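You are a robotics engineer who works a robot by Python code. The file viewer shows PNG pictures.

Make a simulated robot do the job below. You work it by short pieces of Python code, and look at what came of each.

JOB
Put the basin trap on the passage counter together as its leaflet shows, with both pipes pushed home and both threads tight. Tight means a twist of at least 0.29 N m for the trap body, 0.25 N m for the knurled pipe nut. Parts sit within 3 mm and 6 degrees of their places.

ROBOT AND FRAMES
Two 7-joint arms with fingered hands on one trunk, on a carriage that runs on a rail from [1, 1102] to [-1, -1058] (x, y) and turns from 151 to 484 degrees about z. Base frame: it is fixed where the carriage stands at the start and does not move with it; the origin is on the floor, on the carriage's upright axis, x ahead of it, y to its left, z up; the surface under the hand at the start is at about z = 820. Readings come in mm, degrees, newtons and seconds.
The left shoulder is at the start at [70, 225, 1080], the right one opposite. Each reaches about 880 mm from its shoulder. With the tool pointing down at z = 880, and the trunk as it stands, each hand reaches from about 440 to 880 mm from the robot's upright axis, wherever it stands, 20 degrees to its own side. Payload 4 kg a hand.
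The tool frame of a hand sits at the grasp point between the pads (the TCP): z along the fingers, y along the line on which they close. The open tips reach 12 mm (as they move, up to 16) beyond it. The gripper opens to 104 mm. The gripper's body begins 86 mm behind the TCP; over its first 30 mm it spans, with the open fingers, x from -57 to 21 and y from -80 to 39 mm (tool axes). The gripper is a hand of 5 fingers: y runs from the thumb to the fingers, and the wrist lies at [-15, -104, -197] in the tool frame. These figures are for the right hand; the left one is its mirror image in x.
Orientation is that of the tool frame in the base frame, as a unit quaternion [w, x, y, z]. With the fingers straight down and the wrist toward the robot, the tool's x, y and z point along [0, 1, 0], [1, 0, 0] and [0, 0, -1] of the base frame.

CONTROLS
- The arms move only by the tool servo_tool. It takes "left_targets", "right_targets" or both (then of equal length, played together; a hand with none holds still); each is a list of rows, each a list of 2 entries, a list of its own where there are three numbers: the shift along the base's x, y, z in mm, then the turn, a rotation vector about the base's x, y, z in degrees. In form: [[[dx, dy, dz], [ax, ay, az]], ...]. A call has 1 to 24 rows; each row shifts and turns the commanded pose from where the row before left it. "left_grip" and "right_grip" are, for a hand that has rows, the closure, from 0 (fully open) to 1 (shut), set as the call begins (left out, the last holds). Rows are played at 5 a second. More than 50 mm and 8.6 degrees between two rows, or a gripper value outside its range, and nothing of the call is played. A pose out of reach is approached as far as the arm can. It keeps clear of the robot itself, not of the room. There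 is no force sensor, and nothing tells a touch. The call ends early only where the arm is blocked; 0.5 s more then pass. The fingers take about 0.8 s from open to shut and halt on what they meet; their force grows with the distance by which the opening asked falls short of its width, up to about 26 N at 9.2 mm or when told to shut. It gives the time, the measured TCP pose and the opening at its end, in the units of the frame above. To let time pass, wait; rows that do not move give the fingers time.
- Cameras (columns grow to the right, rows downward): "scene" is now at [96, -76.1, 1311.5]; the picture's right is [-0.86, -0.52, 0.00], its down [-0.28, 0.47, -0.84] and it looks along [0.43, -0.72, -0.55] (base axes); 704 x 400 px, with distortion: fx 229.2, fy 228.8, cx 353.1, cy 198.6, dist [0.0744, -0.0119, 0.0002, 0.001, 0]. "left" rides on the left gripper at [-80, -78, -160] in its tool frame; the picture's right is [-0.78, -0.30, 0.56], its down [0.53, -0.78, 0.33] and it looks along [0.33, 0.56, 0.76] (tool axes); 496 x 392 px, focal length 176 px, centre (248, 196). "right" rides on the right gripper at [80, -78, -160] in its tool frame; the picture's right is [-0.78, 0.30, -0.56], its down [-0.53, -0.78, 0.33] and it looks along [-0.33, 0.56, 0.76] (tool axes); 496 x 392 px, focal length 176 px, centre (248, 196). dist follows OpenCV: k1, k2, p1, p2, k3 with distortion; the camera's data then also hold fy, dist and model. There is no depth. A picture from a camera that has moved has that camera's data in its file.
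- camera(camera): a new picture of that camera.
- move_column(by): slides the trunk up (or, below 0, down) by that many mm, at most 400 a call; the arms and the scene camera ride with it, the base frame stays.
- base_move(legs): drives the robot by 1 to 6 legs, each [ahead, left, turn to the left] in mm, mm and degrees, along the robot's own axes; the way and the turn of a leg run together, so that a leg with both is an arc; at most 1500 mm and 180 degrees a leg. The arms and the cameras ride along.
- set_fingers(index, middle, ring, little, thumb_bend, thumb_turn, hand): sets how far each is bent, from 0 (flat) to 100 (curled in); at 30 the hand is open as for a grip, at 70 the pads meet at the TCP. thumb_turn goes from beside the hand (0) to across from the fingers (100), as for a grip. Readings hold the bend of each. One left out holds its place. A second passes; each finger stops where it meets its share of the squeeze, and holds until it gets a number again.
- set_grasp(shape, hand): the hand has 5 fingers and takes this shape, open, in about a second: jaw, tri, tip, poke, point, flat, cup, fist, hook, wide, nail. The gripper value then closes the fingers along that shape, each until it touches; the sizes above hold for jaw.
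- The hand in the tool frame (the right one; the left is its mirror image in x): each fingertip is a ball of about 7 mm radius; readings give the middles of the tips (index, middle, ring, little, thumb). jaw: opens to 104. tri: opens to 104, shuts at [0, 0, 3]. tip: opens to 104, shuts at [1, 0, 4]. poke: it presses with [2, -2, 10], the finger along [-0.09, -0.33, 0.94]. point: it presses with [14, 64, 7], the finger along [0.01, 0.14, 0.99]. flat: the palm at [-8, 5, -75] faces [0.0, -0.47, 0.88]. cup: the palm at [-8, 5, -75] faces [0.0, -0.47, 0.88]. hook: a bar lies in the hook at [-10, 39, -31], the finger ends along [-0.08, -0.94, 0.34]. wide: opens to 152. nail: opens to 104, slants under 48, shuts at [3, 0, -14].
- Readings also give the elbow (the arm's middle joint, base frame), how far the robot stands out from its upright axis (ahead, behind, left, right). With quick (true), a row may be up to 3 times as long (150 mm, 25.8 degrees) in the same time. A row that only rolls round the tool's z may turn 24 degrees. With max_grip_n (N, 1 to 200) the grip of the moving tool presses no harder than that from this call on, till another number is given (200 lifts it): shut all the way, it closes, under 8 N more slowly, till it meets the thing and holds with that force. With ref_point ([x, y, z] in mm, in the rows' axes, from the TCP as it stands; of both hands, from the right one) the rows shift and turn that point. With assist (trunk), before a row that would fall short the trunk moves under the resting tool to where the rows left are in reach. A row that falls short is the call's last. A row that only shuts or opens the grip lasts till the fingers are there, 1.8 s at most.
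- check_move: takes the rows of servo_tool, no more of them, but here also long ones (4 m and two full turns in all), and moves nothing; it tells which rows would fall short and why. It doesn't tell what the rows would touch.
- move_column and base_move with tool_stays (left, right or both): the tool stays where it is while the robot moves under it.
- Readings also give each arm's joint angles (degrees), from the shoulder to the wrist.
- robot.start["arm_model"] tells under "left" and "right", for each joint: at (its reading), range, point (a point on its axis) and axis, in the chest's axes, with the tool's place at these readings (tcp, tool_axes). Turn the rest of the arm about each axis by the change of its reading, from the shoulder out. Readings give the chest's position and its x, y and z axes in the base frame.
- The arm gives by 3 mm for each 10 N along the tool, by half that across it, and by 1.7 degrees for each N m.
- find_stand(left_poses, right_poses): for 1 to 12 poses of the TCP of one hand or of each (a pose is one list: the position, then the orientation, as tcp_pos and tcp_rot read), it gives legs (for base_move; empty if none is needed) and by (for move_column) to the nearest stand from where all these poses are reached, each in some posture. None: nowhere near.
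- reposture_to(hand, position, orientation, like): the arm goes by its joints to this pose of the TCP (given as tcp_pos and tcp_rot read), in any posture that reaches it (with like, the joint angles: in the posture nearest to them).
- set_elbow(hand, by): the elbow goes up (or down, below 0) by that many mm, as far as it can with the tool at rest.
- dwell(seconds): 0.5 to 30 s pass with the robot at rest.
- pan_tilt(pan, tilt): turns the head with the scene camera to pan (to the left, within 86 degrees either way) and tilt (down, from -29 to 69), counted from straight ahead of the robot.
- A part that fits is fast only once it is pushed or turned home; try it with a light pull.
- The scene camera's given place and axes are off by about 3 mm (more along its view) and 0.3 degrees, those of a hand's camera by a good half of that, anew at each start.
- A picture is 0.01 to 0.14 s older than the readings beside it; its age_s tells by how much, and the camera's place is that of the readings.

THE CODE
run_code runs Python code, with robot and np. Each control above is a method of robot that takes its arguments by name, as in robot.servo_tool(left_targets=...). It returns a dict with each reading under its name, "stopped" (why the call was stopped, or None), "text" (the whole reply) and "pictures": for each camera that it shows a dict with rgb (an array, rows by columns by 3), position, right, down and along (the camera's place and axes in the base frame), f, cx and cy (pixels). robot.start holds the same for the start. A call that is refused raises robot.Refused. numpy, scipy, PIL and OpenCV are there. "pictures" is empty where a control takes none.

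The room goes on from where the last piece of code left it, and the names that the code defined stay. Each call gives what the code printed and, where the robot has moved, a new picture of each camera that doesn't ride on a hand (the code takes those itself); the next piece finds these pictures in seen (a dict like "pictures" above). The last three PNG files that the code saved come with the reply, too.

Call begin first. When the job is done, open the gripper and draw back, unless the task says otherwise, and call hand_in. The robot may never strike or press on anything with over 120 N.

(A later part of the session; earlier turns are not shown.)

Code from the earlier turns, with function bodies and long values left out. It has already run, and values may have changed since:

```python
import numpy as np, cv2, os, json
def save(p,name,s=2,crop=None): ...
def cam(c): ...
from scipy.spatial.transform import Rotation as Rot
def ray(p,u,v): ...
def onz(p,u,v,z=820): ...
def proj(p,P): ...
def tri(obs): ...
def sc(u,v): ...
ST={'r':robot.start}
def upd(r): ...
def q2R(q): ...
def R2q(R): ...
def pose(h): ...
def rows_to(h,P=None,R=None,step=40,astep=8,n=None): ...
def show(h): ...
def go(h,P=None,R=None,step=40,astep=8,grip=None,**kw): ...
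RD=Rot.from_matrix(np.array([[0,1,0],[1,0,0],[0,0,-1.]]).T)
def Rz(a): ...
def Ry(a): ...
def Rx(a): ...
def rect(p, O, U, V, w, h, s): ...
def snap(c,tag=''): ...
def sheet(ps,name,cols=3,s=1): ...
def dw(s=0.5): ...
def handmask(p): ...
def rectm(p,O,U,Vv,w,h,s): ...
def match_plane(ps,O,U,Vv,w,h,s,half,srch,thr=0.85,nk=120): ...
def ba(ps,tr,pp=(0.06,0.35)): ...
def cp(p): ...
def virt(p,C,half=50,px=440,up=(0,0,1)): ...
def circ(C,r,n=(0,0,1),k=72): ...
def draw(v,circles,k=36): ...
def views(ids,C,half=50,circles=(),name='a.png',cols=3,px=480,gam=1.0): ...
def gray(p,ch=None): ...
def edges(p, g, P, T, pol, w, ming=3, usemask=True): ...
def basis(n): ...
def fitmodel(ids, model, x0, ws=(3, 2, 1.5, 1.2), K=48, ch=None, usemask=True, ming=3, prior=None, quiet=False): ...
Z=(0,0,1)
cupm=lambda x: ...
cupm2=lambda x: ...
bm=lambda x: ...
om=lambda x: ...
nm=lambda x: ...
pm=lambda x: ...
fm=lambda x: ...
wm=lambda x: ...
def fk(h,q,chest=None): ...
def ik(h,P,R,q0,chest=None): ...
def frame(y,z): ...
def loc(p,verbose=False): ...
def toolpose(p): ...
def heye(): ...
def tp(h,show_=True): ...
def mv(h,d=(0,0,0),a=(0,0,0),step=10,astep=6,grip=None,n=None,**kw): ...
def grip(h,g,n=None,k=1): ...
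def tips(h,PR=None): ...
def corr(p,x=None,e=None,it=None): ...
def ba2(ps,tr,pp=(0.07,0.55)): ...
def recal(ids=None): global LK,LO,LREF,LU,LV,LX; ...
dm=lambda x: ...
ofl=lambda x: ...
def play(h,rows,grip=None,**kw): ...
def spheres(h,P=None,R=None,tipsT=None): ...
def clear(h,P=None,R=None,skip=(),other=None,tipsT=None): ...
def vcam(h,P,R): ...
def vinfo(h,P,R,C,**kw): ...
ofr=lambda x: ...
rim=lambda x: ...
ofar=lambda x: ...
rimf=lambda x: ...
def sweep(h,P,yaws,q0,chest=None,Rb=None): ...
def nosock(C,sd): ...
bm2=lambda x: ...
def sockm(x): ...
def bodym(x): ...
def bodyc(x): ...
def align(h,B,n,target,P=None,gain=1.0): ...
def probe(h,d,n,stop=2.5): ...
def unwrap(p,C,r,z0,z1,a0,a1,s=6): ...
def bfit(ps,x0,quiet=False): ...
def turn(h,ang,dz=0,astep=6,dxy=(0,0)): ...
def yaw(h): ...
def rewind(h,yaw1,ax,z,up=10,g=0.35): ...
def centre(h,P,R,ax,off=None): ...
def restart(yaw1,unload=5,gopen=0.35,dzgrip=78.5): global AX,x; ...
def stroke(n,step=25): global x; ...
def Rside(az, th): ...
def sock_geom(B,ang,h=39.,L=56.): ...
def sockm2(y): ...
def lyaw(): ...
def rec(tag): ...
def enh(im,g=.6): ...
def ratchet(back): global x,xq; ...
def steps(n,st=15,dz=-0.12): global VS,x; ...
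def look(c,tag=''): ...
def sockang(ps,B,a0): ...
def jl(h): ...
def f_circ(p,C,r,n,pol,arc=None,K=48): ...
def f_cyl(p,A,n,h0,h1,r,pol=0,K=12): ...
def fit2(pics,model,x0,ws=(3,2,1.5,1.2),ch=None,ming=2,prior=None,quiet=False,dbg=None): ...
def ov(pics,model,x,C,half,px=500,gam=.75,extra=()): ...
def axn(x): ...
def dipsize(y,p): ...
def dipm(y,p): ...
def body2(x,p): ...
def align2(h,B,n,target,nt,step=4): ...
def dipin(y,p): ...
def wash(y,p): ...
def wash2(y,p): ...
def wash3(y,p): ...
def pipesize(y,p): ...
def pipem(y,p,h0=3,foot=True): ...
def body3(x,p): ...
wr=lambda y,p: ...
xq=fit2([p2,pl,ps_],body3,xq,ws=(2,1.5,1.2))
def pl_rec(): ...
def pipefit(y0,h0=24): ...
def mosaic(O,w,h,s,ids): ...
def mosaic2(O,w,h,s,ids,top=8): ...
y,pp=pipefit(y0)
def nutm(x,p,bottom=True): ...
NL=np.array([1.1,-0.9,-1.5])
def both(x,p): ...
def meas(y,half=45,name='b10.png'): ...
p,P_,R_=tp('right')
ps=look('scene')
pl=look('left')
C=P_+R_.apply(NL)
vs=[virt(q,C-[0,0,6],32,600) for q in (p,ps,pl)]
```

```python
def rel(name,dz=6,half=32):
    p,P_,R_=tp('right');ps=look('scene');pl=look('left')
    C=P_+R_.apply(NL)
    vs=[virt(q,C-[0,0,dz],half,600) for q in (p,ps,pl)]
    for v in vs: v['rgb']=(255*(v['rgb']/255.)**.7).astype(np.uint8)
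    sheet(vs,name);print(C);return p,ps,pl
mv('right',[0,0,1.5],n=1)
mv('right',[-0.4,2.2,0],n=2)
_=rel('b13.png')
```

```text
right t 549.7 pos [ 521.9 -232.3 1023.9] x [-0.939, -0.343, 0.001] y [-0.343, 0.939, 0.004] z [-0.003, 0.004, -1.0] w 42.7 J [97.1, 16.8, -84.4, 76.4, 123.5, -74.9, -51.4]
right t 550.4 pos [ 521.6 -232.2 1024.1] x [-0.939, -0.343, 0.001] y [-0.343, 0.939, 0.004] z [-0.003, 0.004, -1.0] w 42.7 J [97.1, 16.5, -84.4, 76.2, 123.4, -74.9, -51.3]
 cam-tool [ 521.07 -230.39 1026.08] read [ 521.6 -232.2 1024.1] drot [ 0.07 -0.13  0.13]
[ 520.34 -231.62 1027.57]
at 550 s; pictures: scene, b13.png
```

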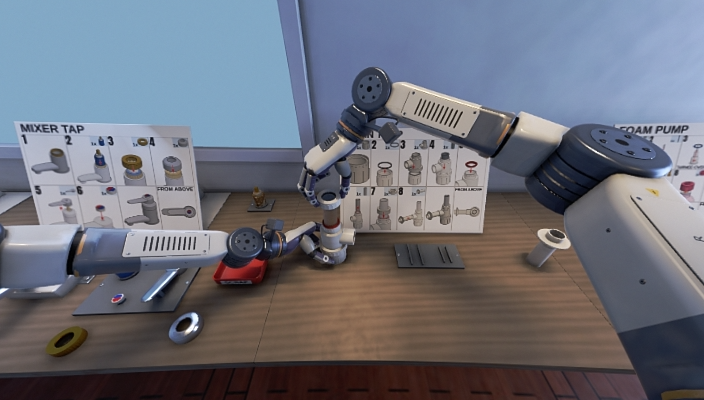

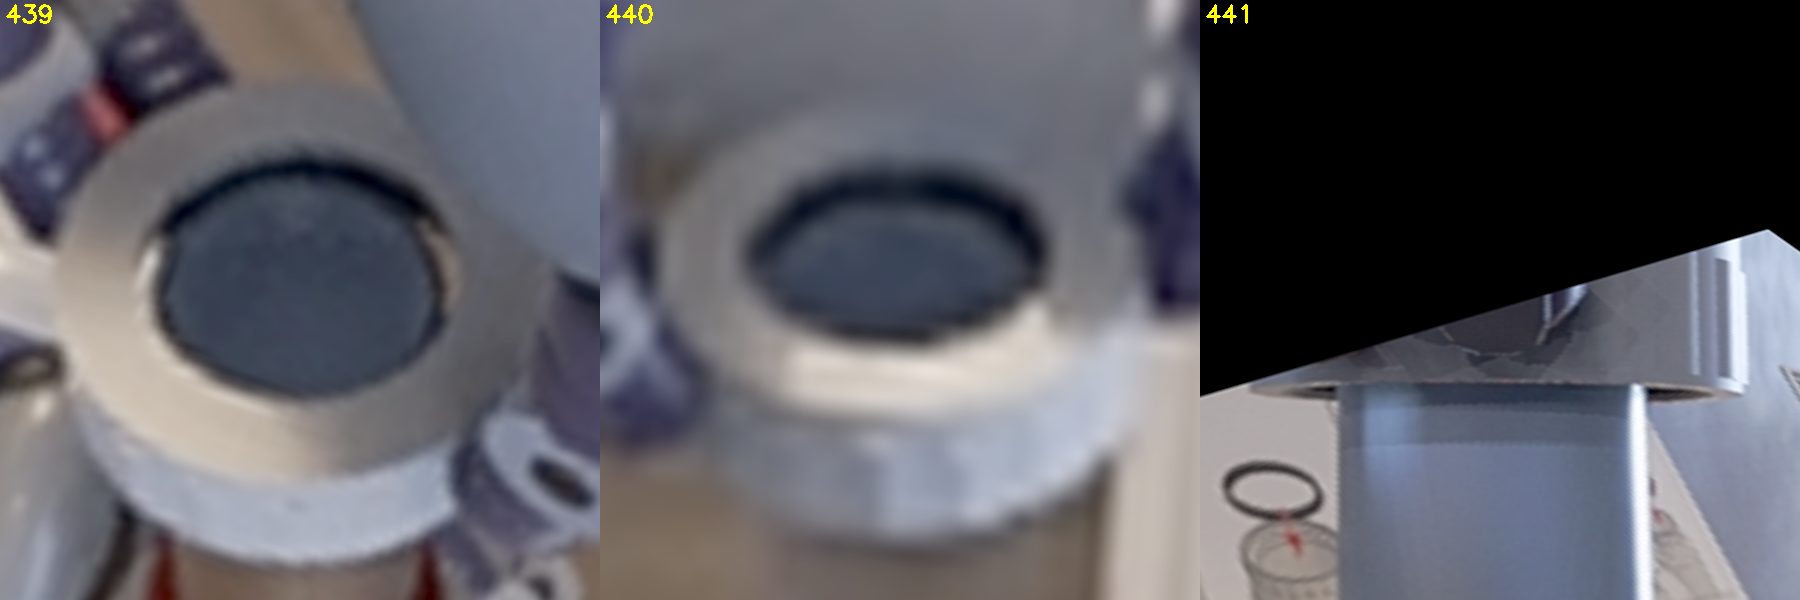

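```python
mv('right',[0.3,0.3,0],n=1)
lag=probe('right',[0,0,-1.5],10,stop=2.5)
_=rel('b14.png')
```

```text
right t 550.9 pos [ 521.4 -231.1 1026. ] x [-0.939, -0.343, 0.001] y [-0.343, 0.939, 0.004] z [-0.003, 0.004, -1.0] w 42.7 J [97.1, 16.4, -84.4, 76.1, 123.4, -74.8, -51.3]
1 [ 523.  -230.3 1025.2] lag 0.7 z [-0.003, 0.004, -1.0] w 42.7 [8.7, 28.3, 3.6] [0.4, -31.0, 3.7]
2 [ 521.9 -230.3 1022. ] lag -1.0 z [-0.003, 0.004, -1.0] w 42.7 [8.7, 28.3, 3.6] [0.4, -31.0, 3.7]
3 [ 522.1 -230.9 1020.1] lag -1.4 z [-0.003, 0.006, -1.0] w 42.8 [8.7, 28.3, 3.6] [0.4, -31.0, 3.7]
4 [ 520.8 -230.5 1020.9] lag 0.9 z [-0.001, 0.006, -1.0] w 42.8 [7.6, 27.7, 4.3] [0.4, -31.0, 3.7]
5 [ 520.7 -230.7 1019.4] lag 0.9 z [-0.001, 0.006, -1.0] w 43.1 [7.6, 27.7, 4.3] [0.4, -31.0, 3.7]
6 [ 520.9 -230.5 1017.3] lag 0.3 z [0.003, 0.007, -1.0] w 43.2 [7.6, 27.7, 4.3] [0.4, -31.0, 3.7]
7 [ 520.4 -230.5 1017.9] lag 2.4 z [0.003, 0.007, -1.0] w 43.4 [8.7, 26.7, 4.2] [-0.9, -32.9, 3.0]
8 [ 520.6 -230.6 1017.7] lag 3.7 z [0.005, 0.005, -1.0] w 43.6 [8.7, 26.7, 4.2] [-0.9, -32.9, 3.0]
 cam-tool [ 520.53 -229.78 1018.79] read [ 520.6 -230.6 1017.7] drot [ 0.08  0.04 -0.02]
[ 519.8  -231.01 1020.28]
at 556 s; pictures: scene, b14.png
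```

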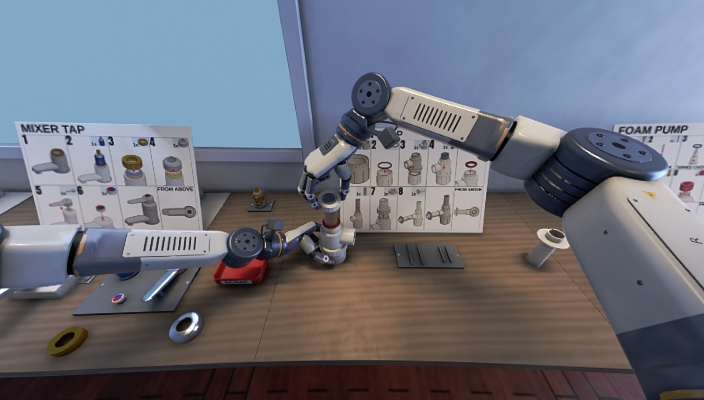

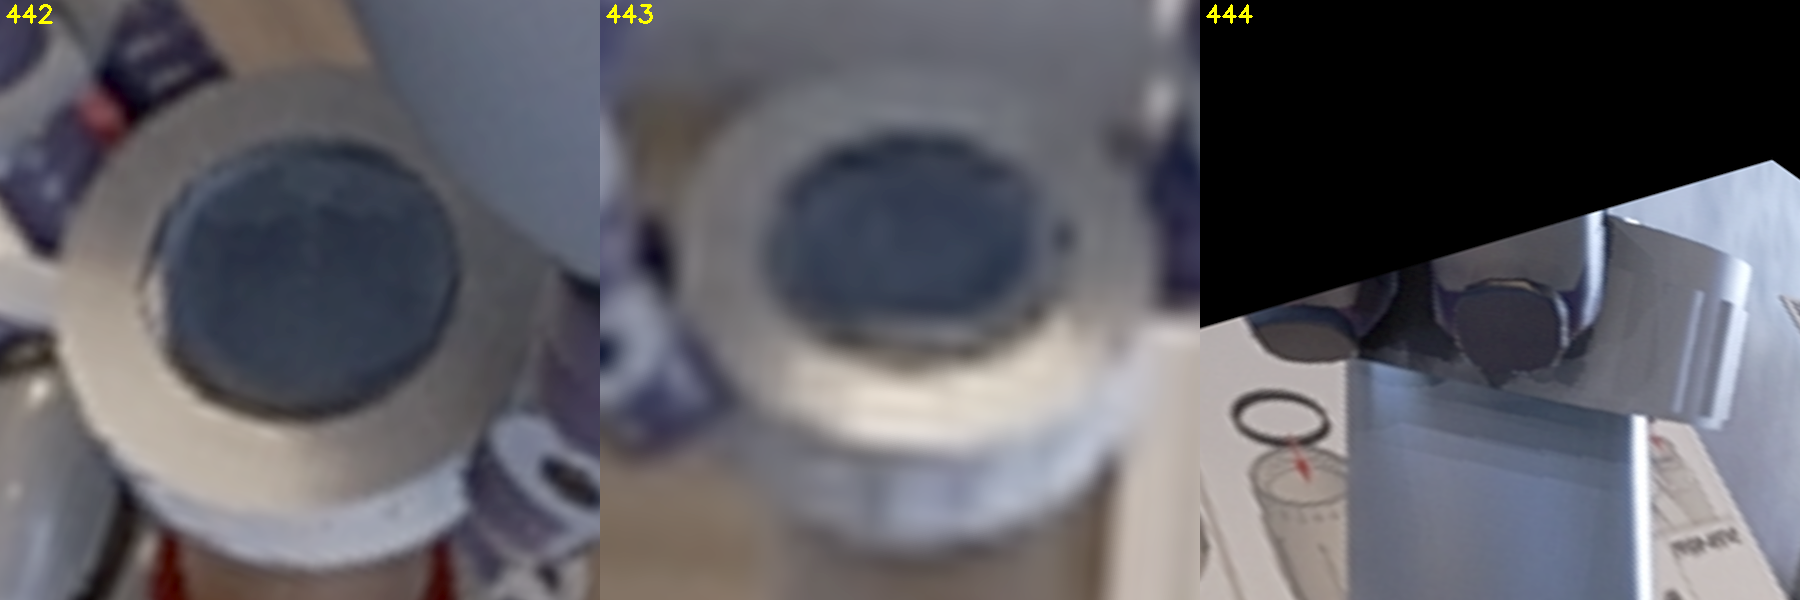

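```python
mv('right',[0,0,2.5],n=1)
p,ps,pl=rel('b15.png')
def nutm2(x,p):
    n=axn(x);C=np.array(x[:3])
    if p['cam']=='left':
        return [f_circ(p,C-n*15.5,25.7,n,0,(0.1,1)),f_cyl(p,C,n,-14,-2,25.7,K=5)]
    return [f_circ(p,C,25.7,n,0,(-1,1)),f_circ(p,C-n*15.5,25.7,n,0,(.3,1))]
xt=fit2([p,ps,pl],nutm2,[519.5,-231.5,1022,-.2,-.08],ws=(3,2,1.5,1.2),prior=[2,2,2,.1,.1])
sheet(ov([p,ps,pl],nutm2,xt,xt[:3]-[0,0,6],36),'b16.png')
print(ST['r']['right_fingertips'],tips('right'))
```

```text
right t 556.3 pos [ 520.5 -230.8 1018.1] x [-0.939, -0.344, -0.005] y [-0.344, 0.939, 0.003] z [0.003, 0.005, -1.0] w 43.5 J [96.3, 16.7, -84.3, 76.8, 122.6, -74.3, -51.3]
 cam-tool [ 520.58 -229.83 1019.43] read [ 520.5 -230.8 1018.1] drot [ 0.03  0.05 -0.02]
[ 519.85 -231.07 1020.92]
fit [519.15, -232.307, 1021.721, -0.184, -0.061] n 144 med 0.106 inl 0.88
[[8.7, 26.7, 4.2], [-8.8, 25.9, 3.2], [-24.8, -3.9, -66.3], [-37.7, -5.2, -71.5], [-0.9, -32.9, 3.0]] [[ 503.15 -208.71 1013.95]
 [ 519.85 -203.44 1015.02]
 [ 544.91 -226.23 1084.5 ]
 [ 557.45 -223.03 1089.76]
 [ 532.69 -261.36 1015.  ]]
at 556 s; pictures: scene, b15.png, b16.png
```

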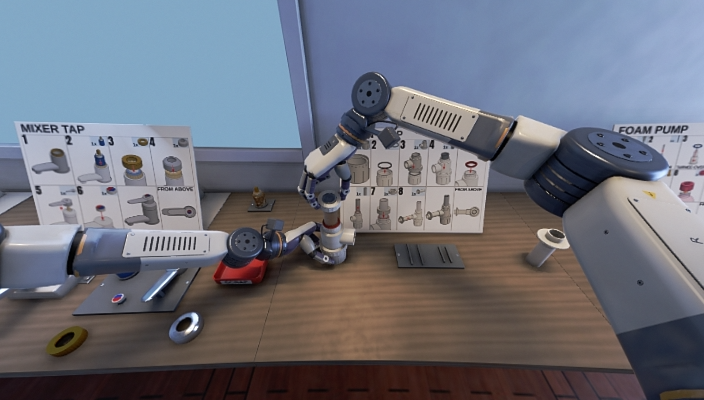

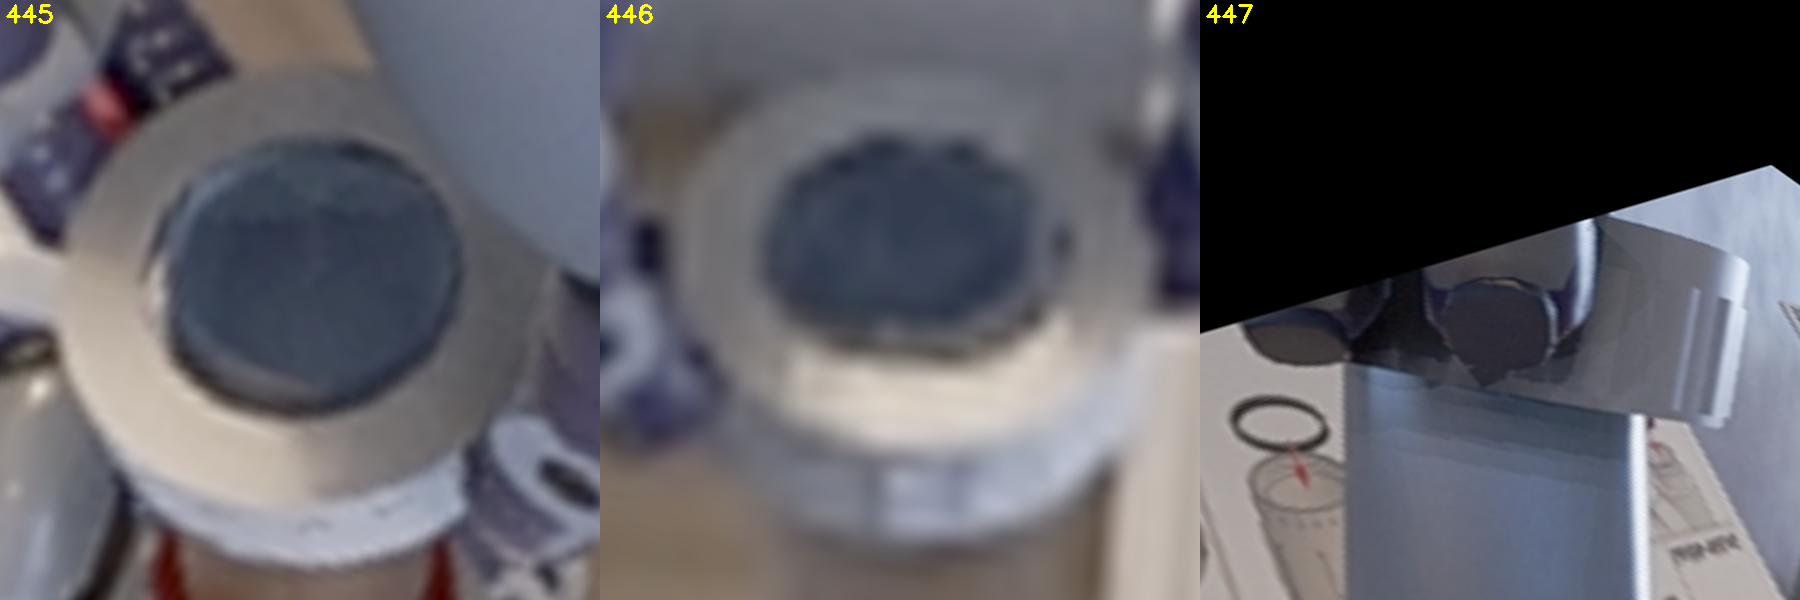

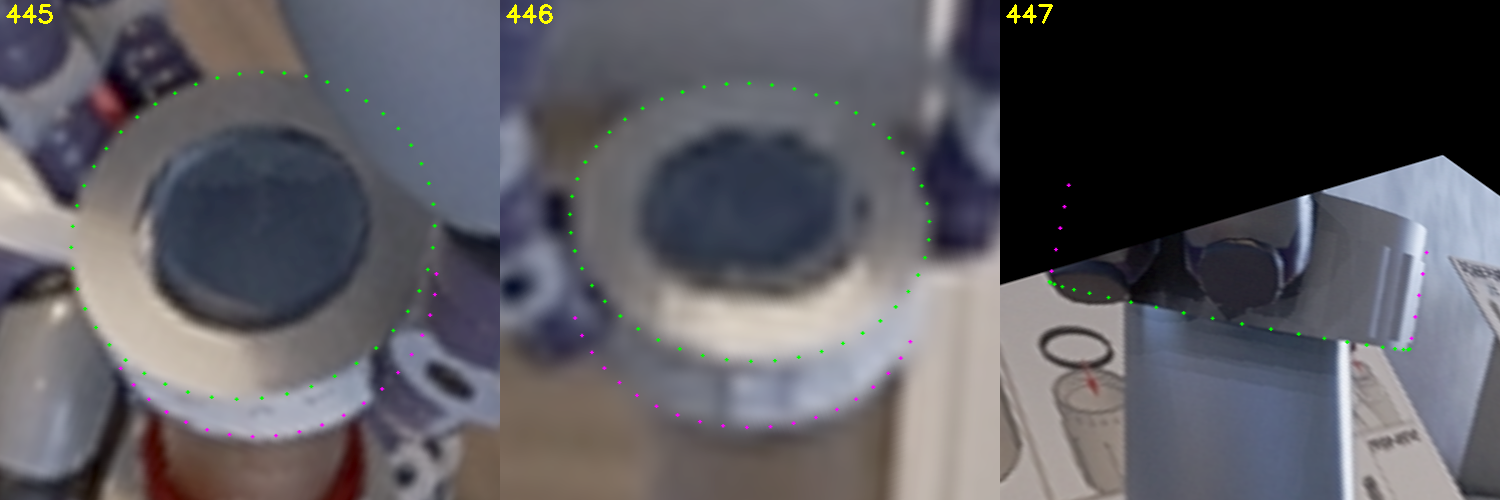

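```python
mv('right',[1.4,1.0,0.5],n=2)
u=np.array([np.cos(np.radians(18)),np.sin(np.radians(18)),0])
piv=np.array([520.5,-231.3,1021.7])-16*u-[0,0,3]
ax=np.cross(Z,u)   # positive turn lowers the +u side
print(Rot.from_rotvec(ax*.1).apply(u))
mv('right',[0,0,0],ax*6,ref_point=(piv-pose('right')[0]).tolist(),astep=1.5)
p,ps,pl=rel('b15.png')
xt=fit2([p,ps,pl],nutm2,[520.5,-231.3,1020.5,-.09,-.03],ws=(3,2,1.5,1.2),prior=[2,2,2,.1,.1])
print(ST['r']['right_fingertips'])
```

```text
right t 556.8 pos [ 521.2 -229.  1018.7] x [-0.939, -0.344, -0.005] y [-0.344, 0.939, 0.003] z [0.003, 0.005, -1.0] w 43.8 J [96.3, 16.4, -84.3, 76.5, 122.6, -74.4, -51.4]
[ 0.95  0.31 -0.1 ]
right t 558.3 pos [ 521.4 -229.  1018.4] x [-0.935, -0.34, 0.099] y [-0.341, 0.94, 0.011] z [-0.097, -0.023, -0.995] w 43.8 J [95.7, 13.6, -84.0, 70.3, 125.6, -79.6, -51.4]
 cam-tool [ 521.58 -228.82 1018.88] read [ 521.4 -229.  1018.4] drot [-0.07 -0.08  0.13]
[ 521.   -230.   1020.48]
fit [519.858, -231.71, 1021.899, -0.152, -0.058] n 140 med 0.173 inl 0.86
[[7.9, 27.0, 4.1], [-9.7, 26.0, 3.7], [-24.8, -3.9, -66.3], [-37.7, -5.2, -71.5], [0.3, -31.1, 3.3]]
at 558 s; pictures: scene, b15.png
```

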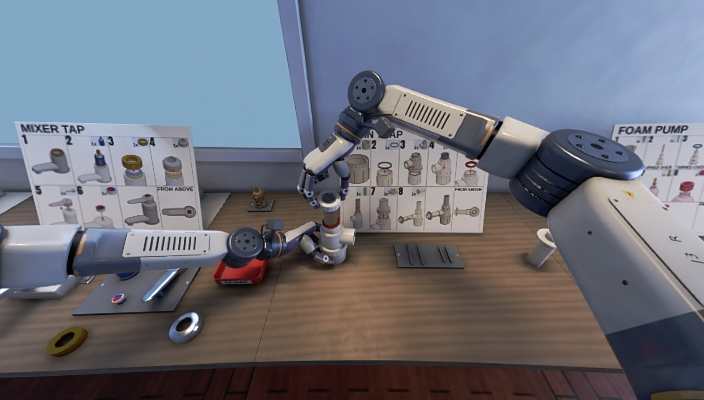

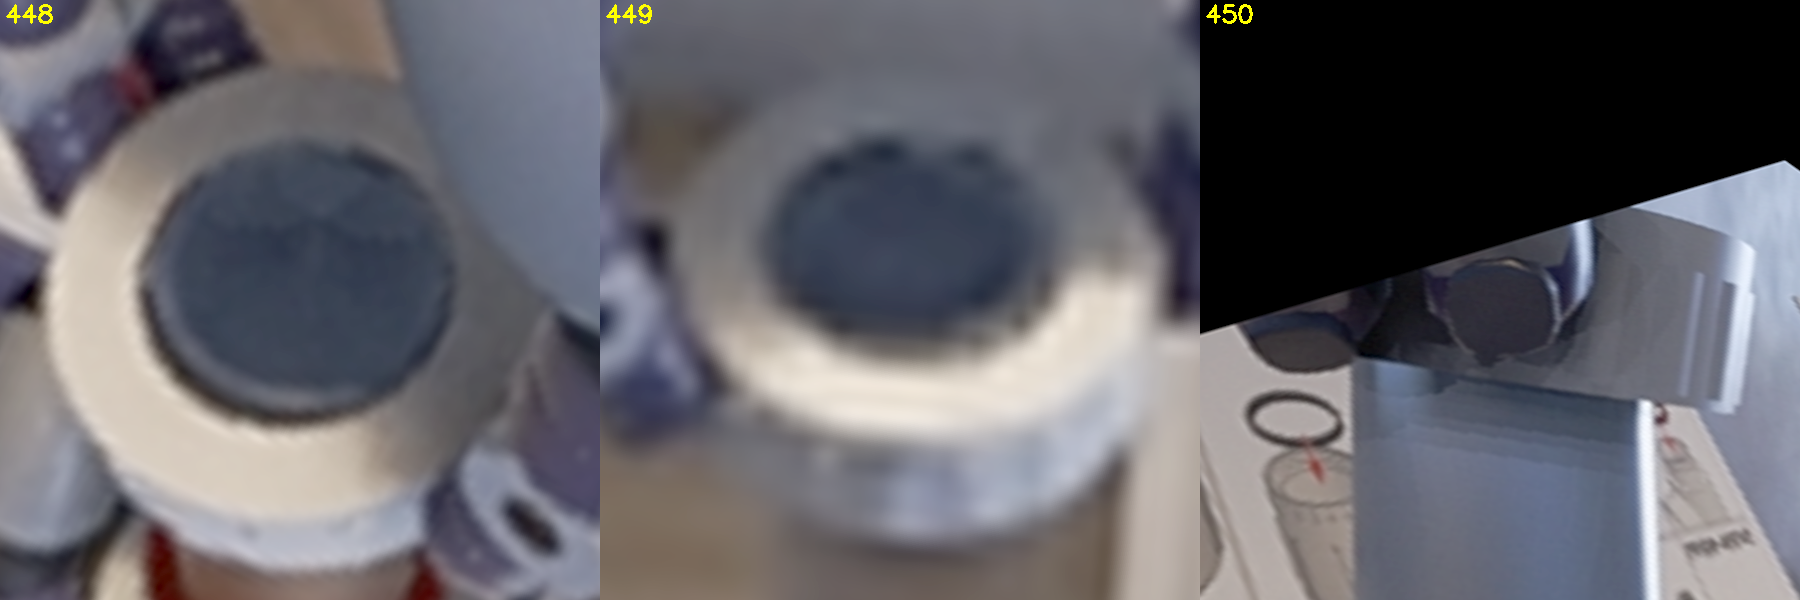

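```python
piv=np.array([519.9,-231.7,1021.9])+16*u;piv[2]=1022
mv('right',0.8*u+[0,0,0.8],ax*6.5,ref_point=(piv-pose('right')[0]).tolist(),astep=1.3)
p,ps,pl=rel('b15.png')
xt=fit2([p,ps,pl],nutm2,[521.5,-231.3,1024,-.04,-.02],ws=(3,2,1.5,1.2),prior=[2,2,2,.1,.1])
print(ST['r']['right_fingertips'])
```

```text
right t 559.5 pos [ 523.3 -230.3 1017.1] x [-0.918, -0.334, 0.212] y [-0.34, 0.941, 0.013] z [-0.204, -0.06, -0.977] w 43.1 J [95.5, 10.2, -85.1, 62.9, 129.5, -85.0, -51.9]
 cam-tool [ 523.66 -228.86 1016.95] read [ 523.3 -230.3 1017.1] drot [-0.1  -0.07  0.07]
[ 523.26 -229.99 1018.64]
fit [523.197, -231.109, 1019.547, 0.134, 0.018] n 140 med 0.154 inl 0.85
[[9.0, 27.1, 3.8], [-7.2, 27.0, 3.3], [-24.8, -3.9, -66.3], [-37.7, -5.2, -71.5], [-0.2, -31.8, 3.0]]
at 559 s; pictures: scene, b15.png
```

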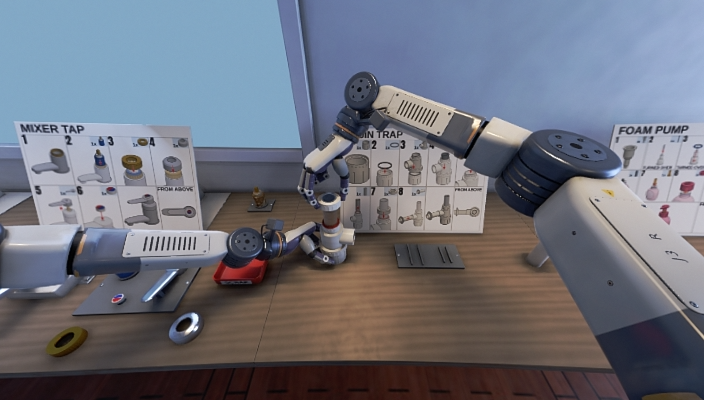

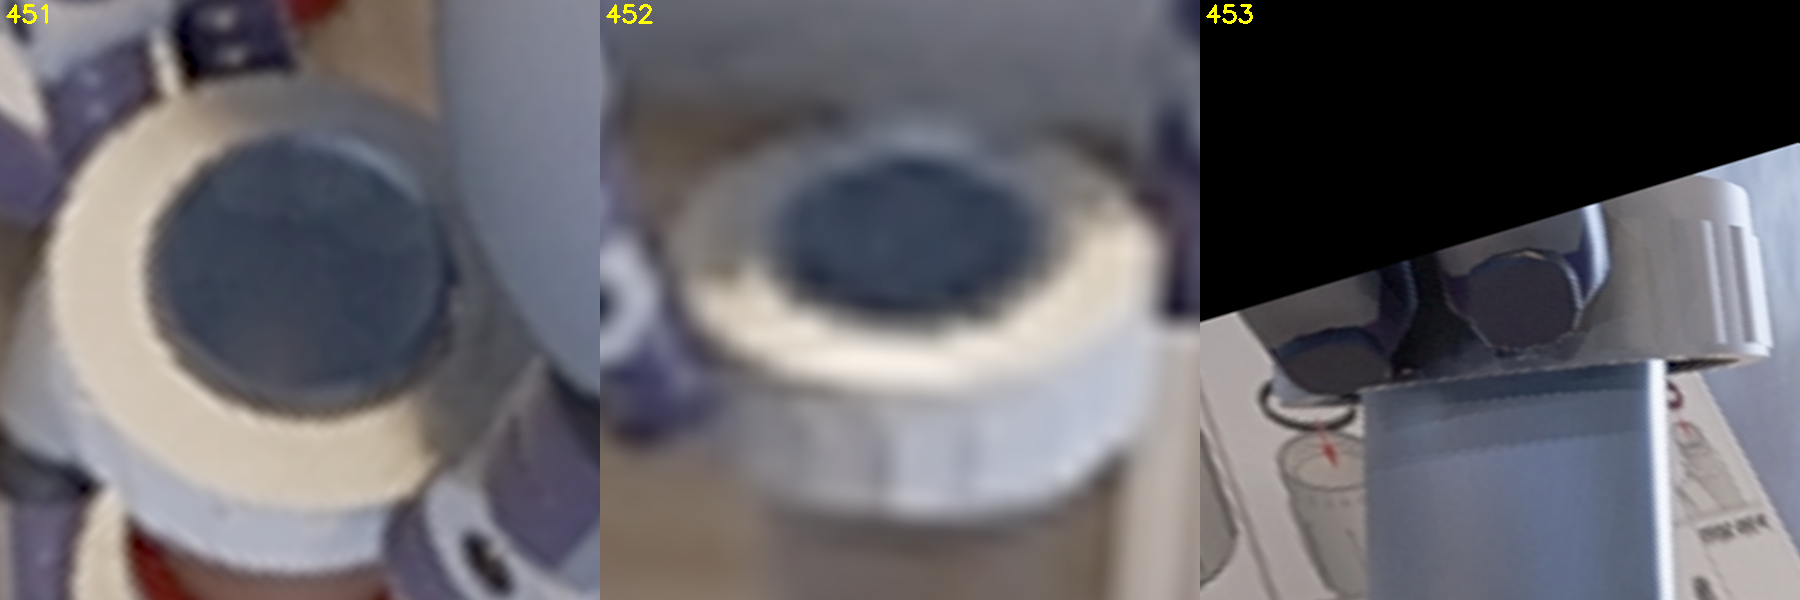

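```python
C=np.array([523.0,-231.1,1018])
mv('right',[-1.2,0,-1.5],-ax*7,ref_point=(C-pose('right')[0]).tolist(),astep=1.5)
P,R=pose('right')
mv('right',[-0.5,0,-4],(Rz(110)*RD*R.inv()).as_rotvec(degrees=True),ref_point=[0,0,0],astep=1.5)
p,ps,pl=rel('b15.png')
xt=fit2([p,ps,pl],nutm2,np.r_[toolpose(p)[0]+toolpose(p)[1].apply(NL),0,0],ws=(3,2,1.5,1.2),prior=[2,2,2,.1,.1])
print(ST['r']['right_fingertips'])
```

```text
right t 560.8 pos [ 521.2 -228.7 1015.6] x [-0.936, -0.34, 0.094] y [-0.341, 0.94, 0.008] z [-0.091, -0.024, -0.996] w 43.2 J [95.8, 13.7, -84.6, 70.7, 125.6, -78.9, -51.6]
right t 561.9 pos [ 522.  -229.8 1011.2] x [-0.939, -0.343, 0.002] y [-0.343, 0.939, 0.002] z [-0.002, 0.002, -1.0] w 43.2 J [95.6, 16.4, -84.5, 76.6, 122.1, -74.0, -51.4]
 cam-tool [ 522.12 -228.25 1011.26] read [ 522.  -229.8 1011.2] drot [0.01 0.   0.01]
[ 521.4  -229.48 1012.76]
fit [520.724, -230.666, 1013.148, -0.074, 0.002] n 135 med 0.184 inl 0.76
[[9.0, 27.1, 3.8], [-7.2, 27.0, 3.3], [-24.8, -3.9, -66.3], [-37.7, -5.2, -71.5], [0.9, -32.2, 2.6]]
at 562 s; pictures: scene, b15.png
```

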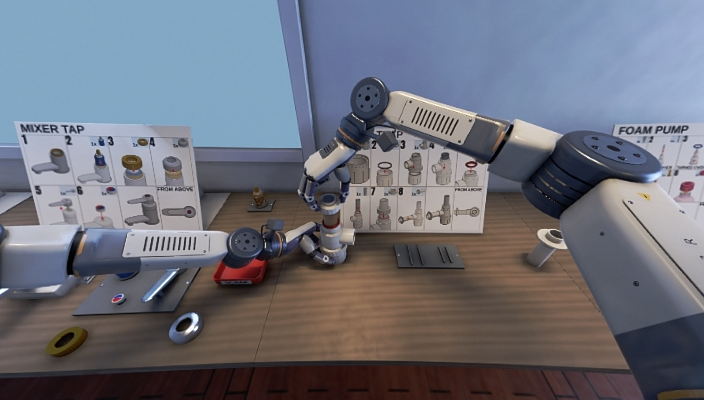

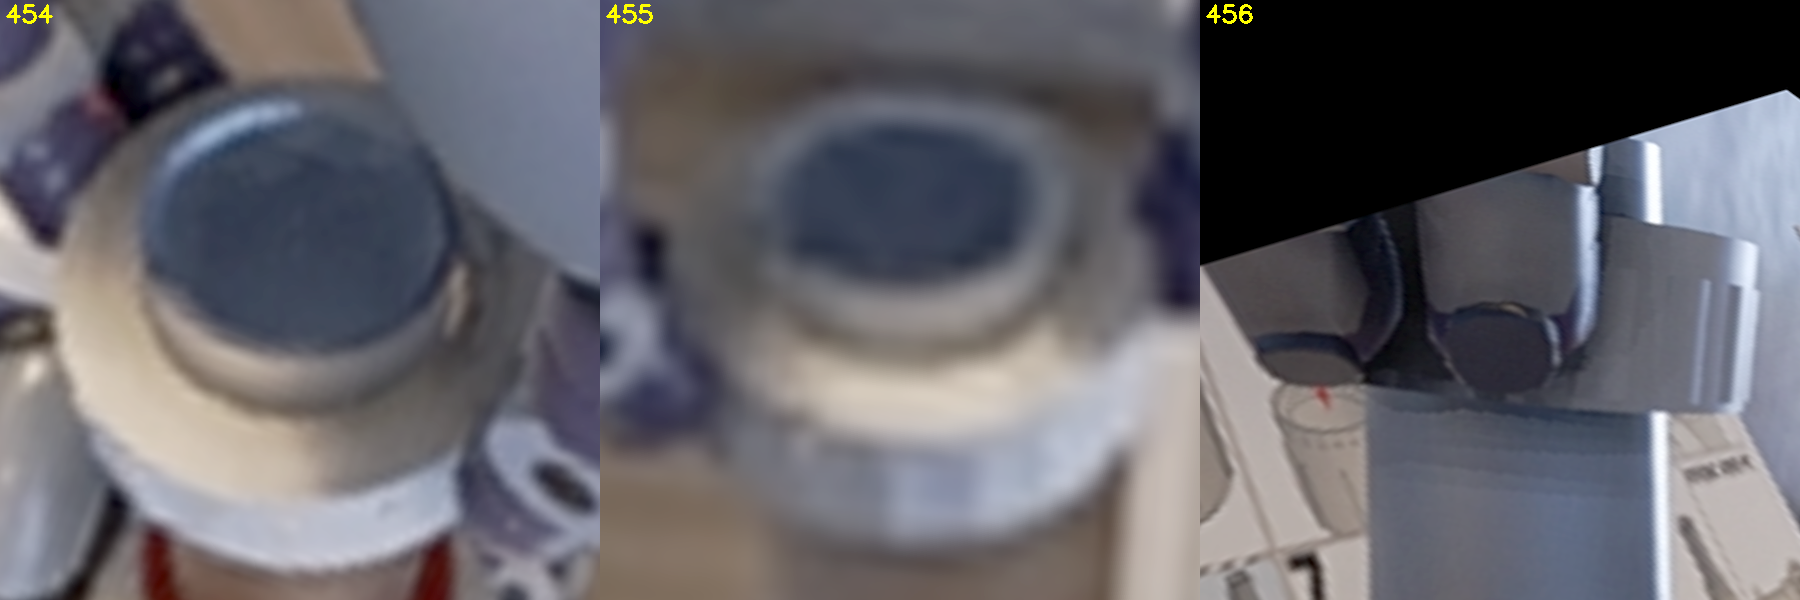

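```python
mv('right',[0,0,-2],[0,4,0],ref_point=(xt[:3]-[0,0,1.5]-pose('right')[0]).tolist(),astep=1.5)
p,P_,R_=tp('right');ps=look('scene');pl=look('left')
xq2=fit2([p,ps,pl],body3,xq,prior=[3,3,1,.03,.03])
def pm2(y,p):
    B=np.array(y[:3]);n=axn(y)
    F=[f_cyl(p,B,n,20,55 if p['cam']=='left' else 45,15.8)]
    if p['cam']!='left': F+=[f_circ(p,B+n*89.3,13.8,n,1)]
    return F
y2=fit2([p,ps,pl],pm2,[519.5,-233.5,933,.015,.03],prior=[2,2,.5,.03,.03])
print('neck',xq2[:3]+axn(xq2)*83.1,'pipe at neck',y2[:3]+axn(y2)*13,'top',y2[:3]+axn(y2)*89.3)
sheet(ov([p,ps,pl],lambda x,p:body3(xq2,p)+pm2(y2,p),0,[520,-233,950],90),'b17.png')
print(pose('left')[0])
```

```text
right t 562.9 pos [ 521.5 -229.7 1008.9] x [-0.937, -0.343, 0.064] y [-0.342, 0.939, 0.028] z [-0.07, 0.004, -0.998] w 43.2 J [96.8, 15.2, -86.2, 72.9, 127.1, -75.9, -52.7]
 cam-tool [ 521.78 -228.11 1009.57] read [ 521.5 -229.7 1008.9] drot [-0.03 -0.15  0.02]
fit [518.272, -234.232, 863.684, 0.032, 0.027] n 175 med 0.186 inl 0.8
fit [520.549, -232.145, 932.106, 0.003, 0.025] n 123 med 0.157 inl 0.82
neck [ 520.91 -232.    946.71] pipe at neck [ 520.59 -231.82  945.1 ] top [ 520.82 -229.89 1021.38]
[ 517.9 -235.   844.6]
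at 563 s; pictures: scene, b17.png
```

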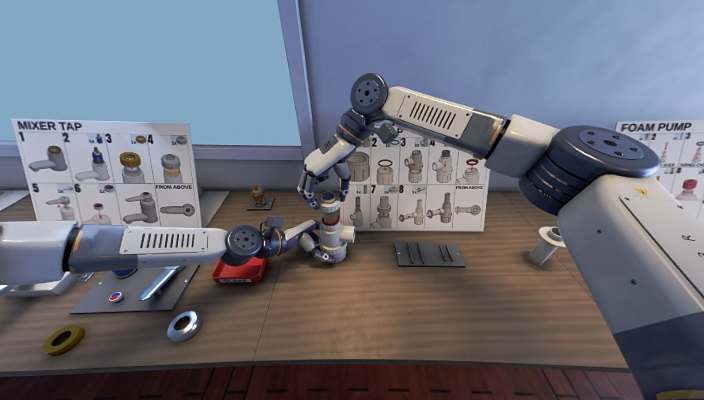

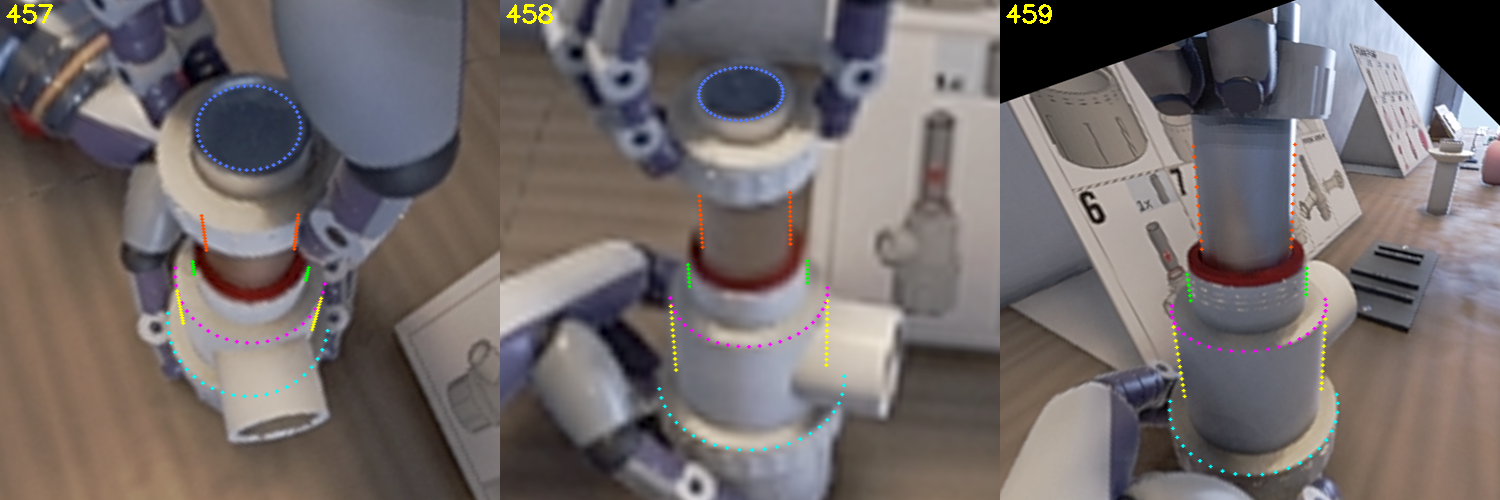

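```python
mv('right',[-0.3,-2.2,-12],step=3)
probe('right',[0,-0.15,-4],7,stop=3)
def state(name,C=None,half=60):
    global xq2,xt
    p,P_,R_=tp('right');ps=look('scene');pl=look('left')
    xq2=fit2([p,ps,pl],body3,xq2,prior=[3,3,1,.03,.03])
    xt=fit2([p,ps,pl],nutm2,np.r_[P_+R_.apply(NL),0,0],ws=(3,2,1.5,1.2),prior=[2,2,2,.1,.1])
    print('neck',xq2[:3]+axn(xq2)*83.1,'nut',xt)
    sheet(ov([p,ps,pl],lambda x,p:body3(xq2,p)+nutm2(xt,p),0,xt[:3]-[0,0,12],half,px=560),name)
    return p,ps,pl
p,ps,pl=state('b18.png',half=50)
```

```text
right t 564.6 pos [ 522.  -231.5  996.9] x [-0.937, -0.343, 0.061] y [-0.342, 0.939, 0.025] z [-0.065, 0.003, -0.998] w 43.2 J [95.6, 15.9, -86.4, 73.9, 126.2, -74.9, -53.0]
1 [ 520.8 -232.6  992.2] lag -0.7 z [-0.067, 0.002, -0.998] w 43.2 [9.0, 27.1, 3.8] [0.9, -32.2, 2.6]
2 [ 521.5 -232.   988.2] lag -0.7 z [-0.067, 0.002, -0.998] w 43.2 [9.0, 27.1, 3.8] [0.9, -32.2, 2.6]
3 [ 520.6 -232.2  986.3] lag 1.4 z [-0.066, 0.005, -0.998] w 43.2 [9.0, 27.1, 3.8] [0.9, -32.2, 2.6]
4 [ 521.  -231.1  982.1] lag 1.2 z [-0.066, 0.005, -0.998] w 43.2 [9.0, 27.1, 3.8] [0.9, -32.2, 2.6]
5 [ 521.  -231.7  977.6] lag 0.7 z [-0.066, 0.005, -0.998] w 43.2 [9.0, 27.1, 3.8] [0.9, -32.2, 2.6]
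6 [ 522.  -231.9  971.9] lag -1.0 z [-0.066, 0.005, -0.998] w 43.2 [9.0, 27.1, 3.8] [0.9, -32.2, 2.6]
7 [ 522.3 -230.5  967.8] lag -1.0 z [-0.066, 0.005, -0.998] w 43.2 [9.0, 27.1, 3.8] [0.9, -32.2, 2.6]
 cam-tool [ 520.51 -230.58  969.52] read [ 522.3 -230.5  967.8] drot [-0.11  0.01  0.15]
fit [518.063, -233.883, 863.564, 0.012, 0.016] n 164 med 0.118 inl 0.82
fit [519.209, -232.969, 971.97, -0.016, -0.031] n 117 med 0.179 inl 0.76
neck [ 519.07 -232.57  946.65] nut [ 519.21 -232.97  971.97   -0.02   -0.03]
at 569 s; pictures: scene, b18.png
```

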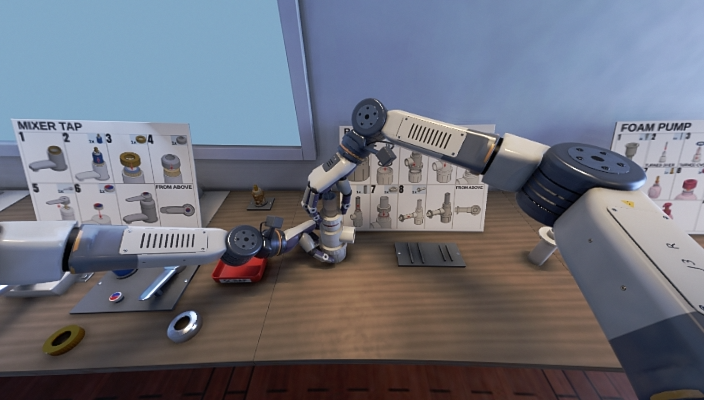

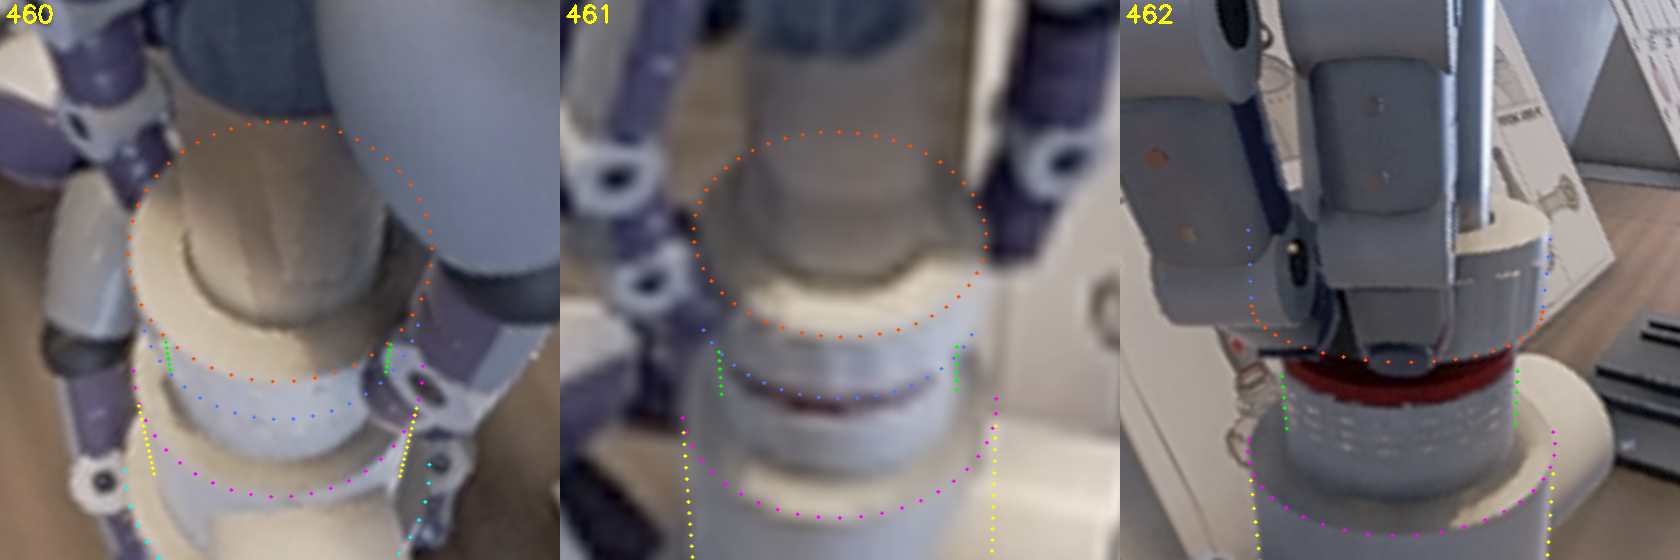

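```python
mv('right',[0.2,0,0],[-1.8,0.6,0],ref_point=[0,0,-10],n=2)
probe('right',[0,0,-2],9,stop=1.9)
p,ps,pl=state('b18.png',half=50)
```

```text
right t 569.3 pos [ 521.8 -232.2  968.1] x [-0.937, -0.34, 0.083] y [-0.341, 0.94, 0.002] z [-0.079, -0.026, -0.997] w 43.2 J [93.3, 14.9, -87.5, 73.1, 124.3, -74.8, -53.2]
1 [ 521.9 -231.3  967.2] lag 1.1 z [-0.079, -0.026, -0.997] w 43.2 [9.0, 27.1, 3.8] [0.9, -32.2, 2.6]
2 [ 522.7 -232.4  964.5] lag 0.4 z [-0.079, -0.026, -0.997] w 43.2 [9.0, 27.1, 3.8] [0.9, -32.2, 2.6]
3 [ 522.2 -231.7  963.4] lag 1.3 z [-0.079, -0.026, -0.997] w 43.2 [9.0, 27.1, 3.8] [0.9, -32.2, 2.6]
4 [ 522.3 -231.3  962.1] lag 2.0 z [-0.079, -0.026, -0.997] w 43.2 [9.0, 27.1, 3.8] [0.9, -32.2, 2.6]
 cam-tool [ 521.56 -230.54  962.13] read [ 522.3 -231.3  962.1] drot [-0.03  0.11  0.08]
fit [518.078, -234.098, 863.496, 0.013, 0.012] n 168 med 0.183 inl 0.74
fit [520.451, -232.654, 964.075, 0.03, 0.012] n 113 med 0.183 inl 0.76
neck [ 519.13 -233.07  946.58] nut [ 520.45 -232.65  964.07    0.03    0.01]
at 572 s; pictures: scene, b18.png
```

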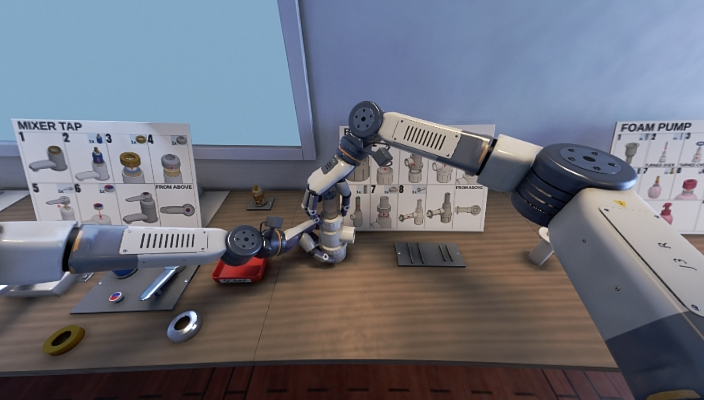

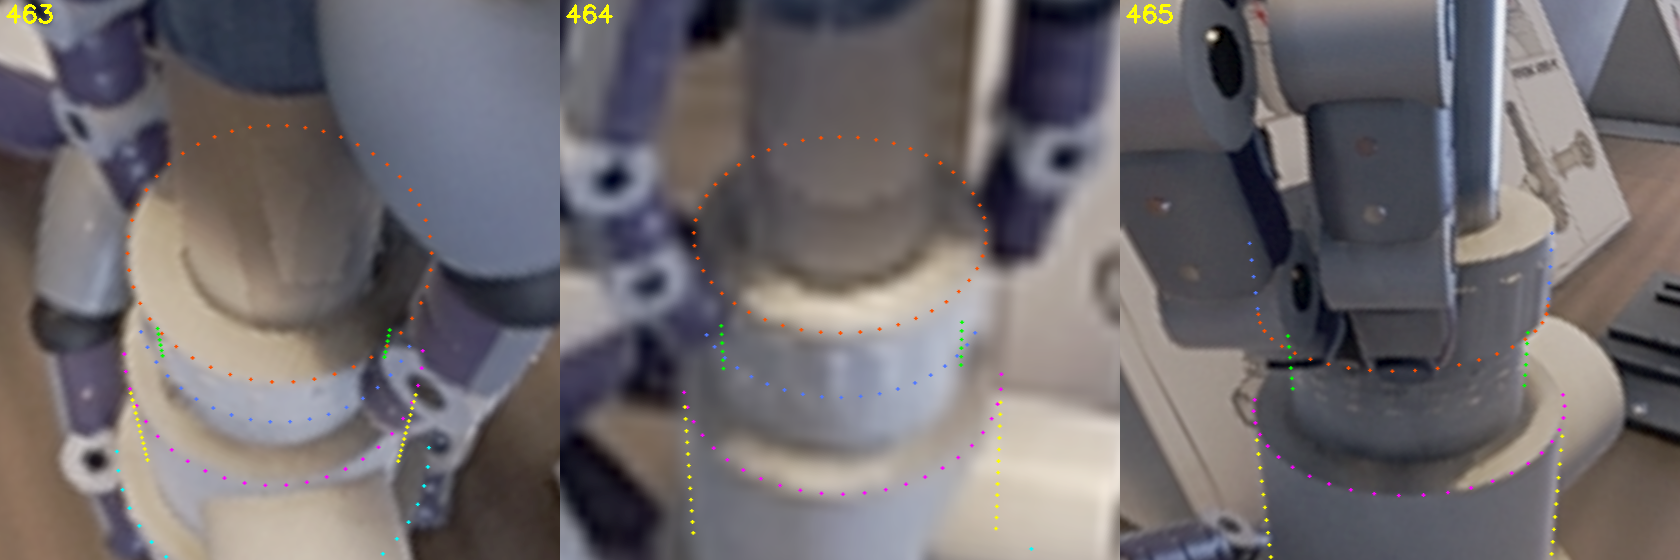

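```python
def cprobe(h,d,n,stop=1.2):
    d=np.array(d,float);u_=d/np.linalg.norm(d);P0=tp(h,False)[1]
    for k in range(1,n+1):
        r=play(h,[[d.tolist(),[0,0,0]]]);p,P,R=tp(h,False)
        lag=k*np.linalg.norm(d)-(P-P0)@u_
        print(k,P,'read',pose(h)[0],'lag',round(lag,1),np.round(R.as_matrix()[:,2],3).tolist(),r[h+'_grip_width'])
        if lag>stop: break
    return lag
mv('right',[-0.7,-0.2,0],n=1)
cprobe('right',[0,0,-1.5],6,stop=1.0)
p,ps,pl=state('b18.png',half=50)
```

```text
right t 571.8 pos [ 522.3 -231.3  962. ] x [-0.937, -0.34, 0.083] y [-0.341, 0.94, 0.002] z [-0.079, -0.026, -0.997] w 43.2 J [92.6, 15.0, -87.6, 73.4, 123.8, -74.2, -53.4]
1 [ 521.26 -230.13  959.89] read [ 521.8 -230.5  958.4] lag -0.7 [-0.079, -0.028, -0.996] 43.2
2 [ 521.19 -230.42  958.21] read [ 520.9 -231.9  957.6] lag -0.9 [-0.079, -0.026, -0.997] 40.8
3 [ 521.9  -230.23  956.16] read [ 521.7 -232.1  956.2] lag -1.4 [-0.082, -0.028, -0.996] 38.2
4 [ 520.72 -230.88  956.  ] read [ 520.6 -233.   955.4] lag -0.1 [-0.078, -0.026, -0.997] 38.2
5 [ 520.87 -230.85  955.44] read [ 520.8 -232.8  955. ] lag 0.9 [-0.079, -0.025, -0.997] 38.2
6 [ 520.59 -230.65  955.18] read [ 520.9 -233.   954.4] lag 2.1 [-0.081, -0.028, -0.996] 38.2
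 cam-tool [ 520.6  -230.64  955.18] read [ 520.9 -233.   954.4] drot [ 0.14 -0.06  0.22]
fit [518.098, -233.575, 862.72, 0.008, -0.014] n 153 med 0.176 inl 0.79
fit [519.055, -232.984, 957.688, 0.016, 0.035] n 128 med 0.19 inl 0.73
neck [ 518.75 -234.71  945.81] nut [ 519.06 -232.98  957.69    0.02    0.04]
at 575 s; pictures: scene, b18.png
```

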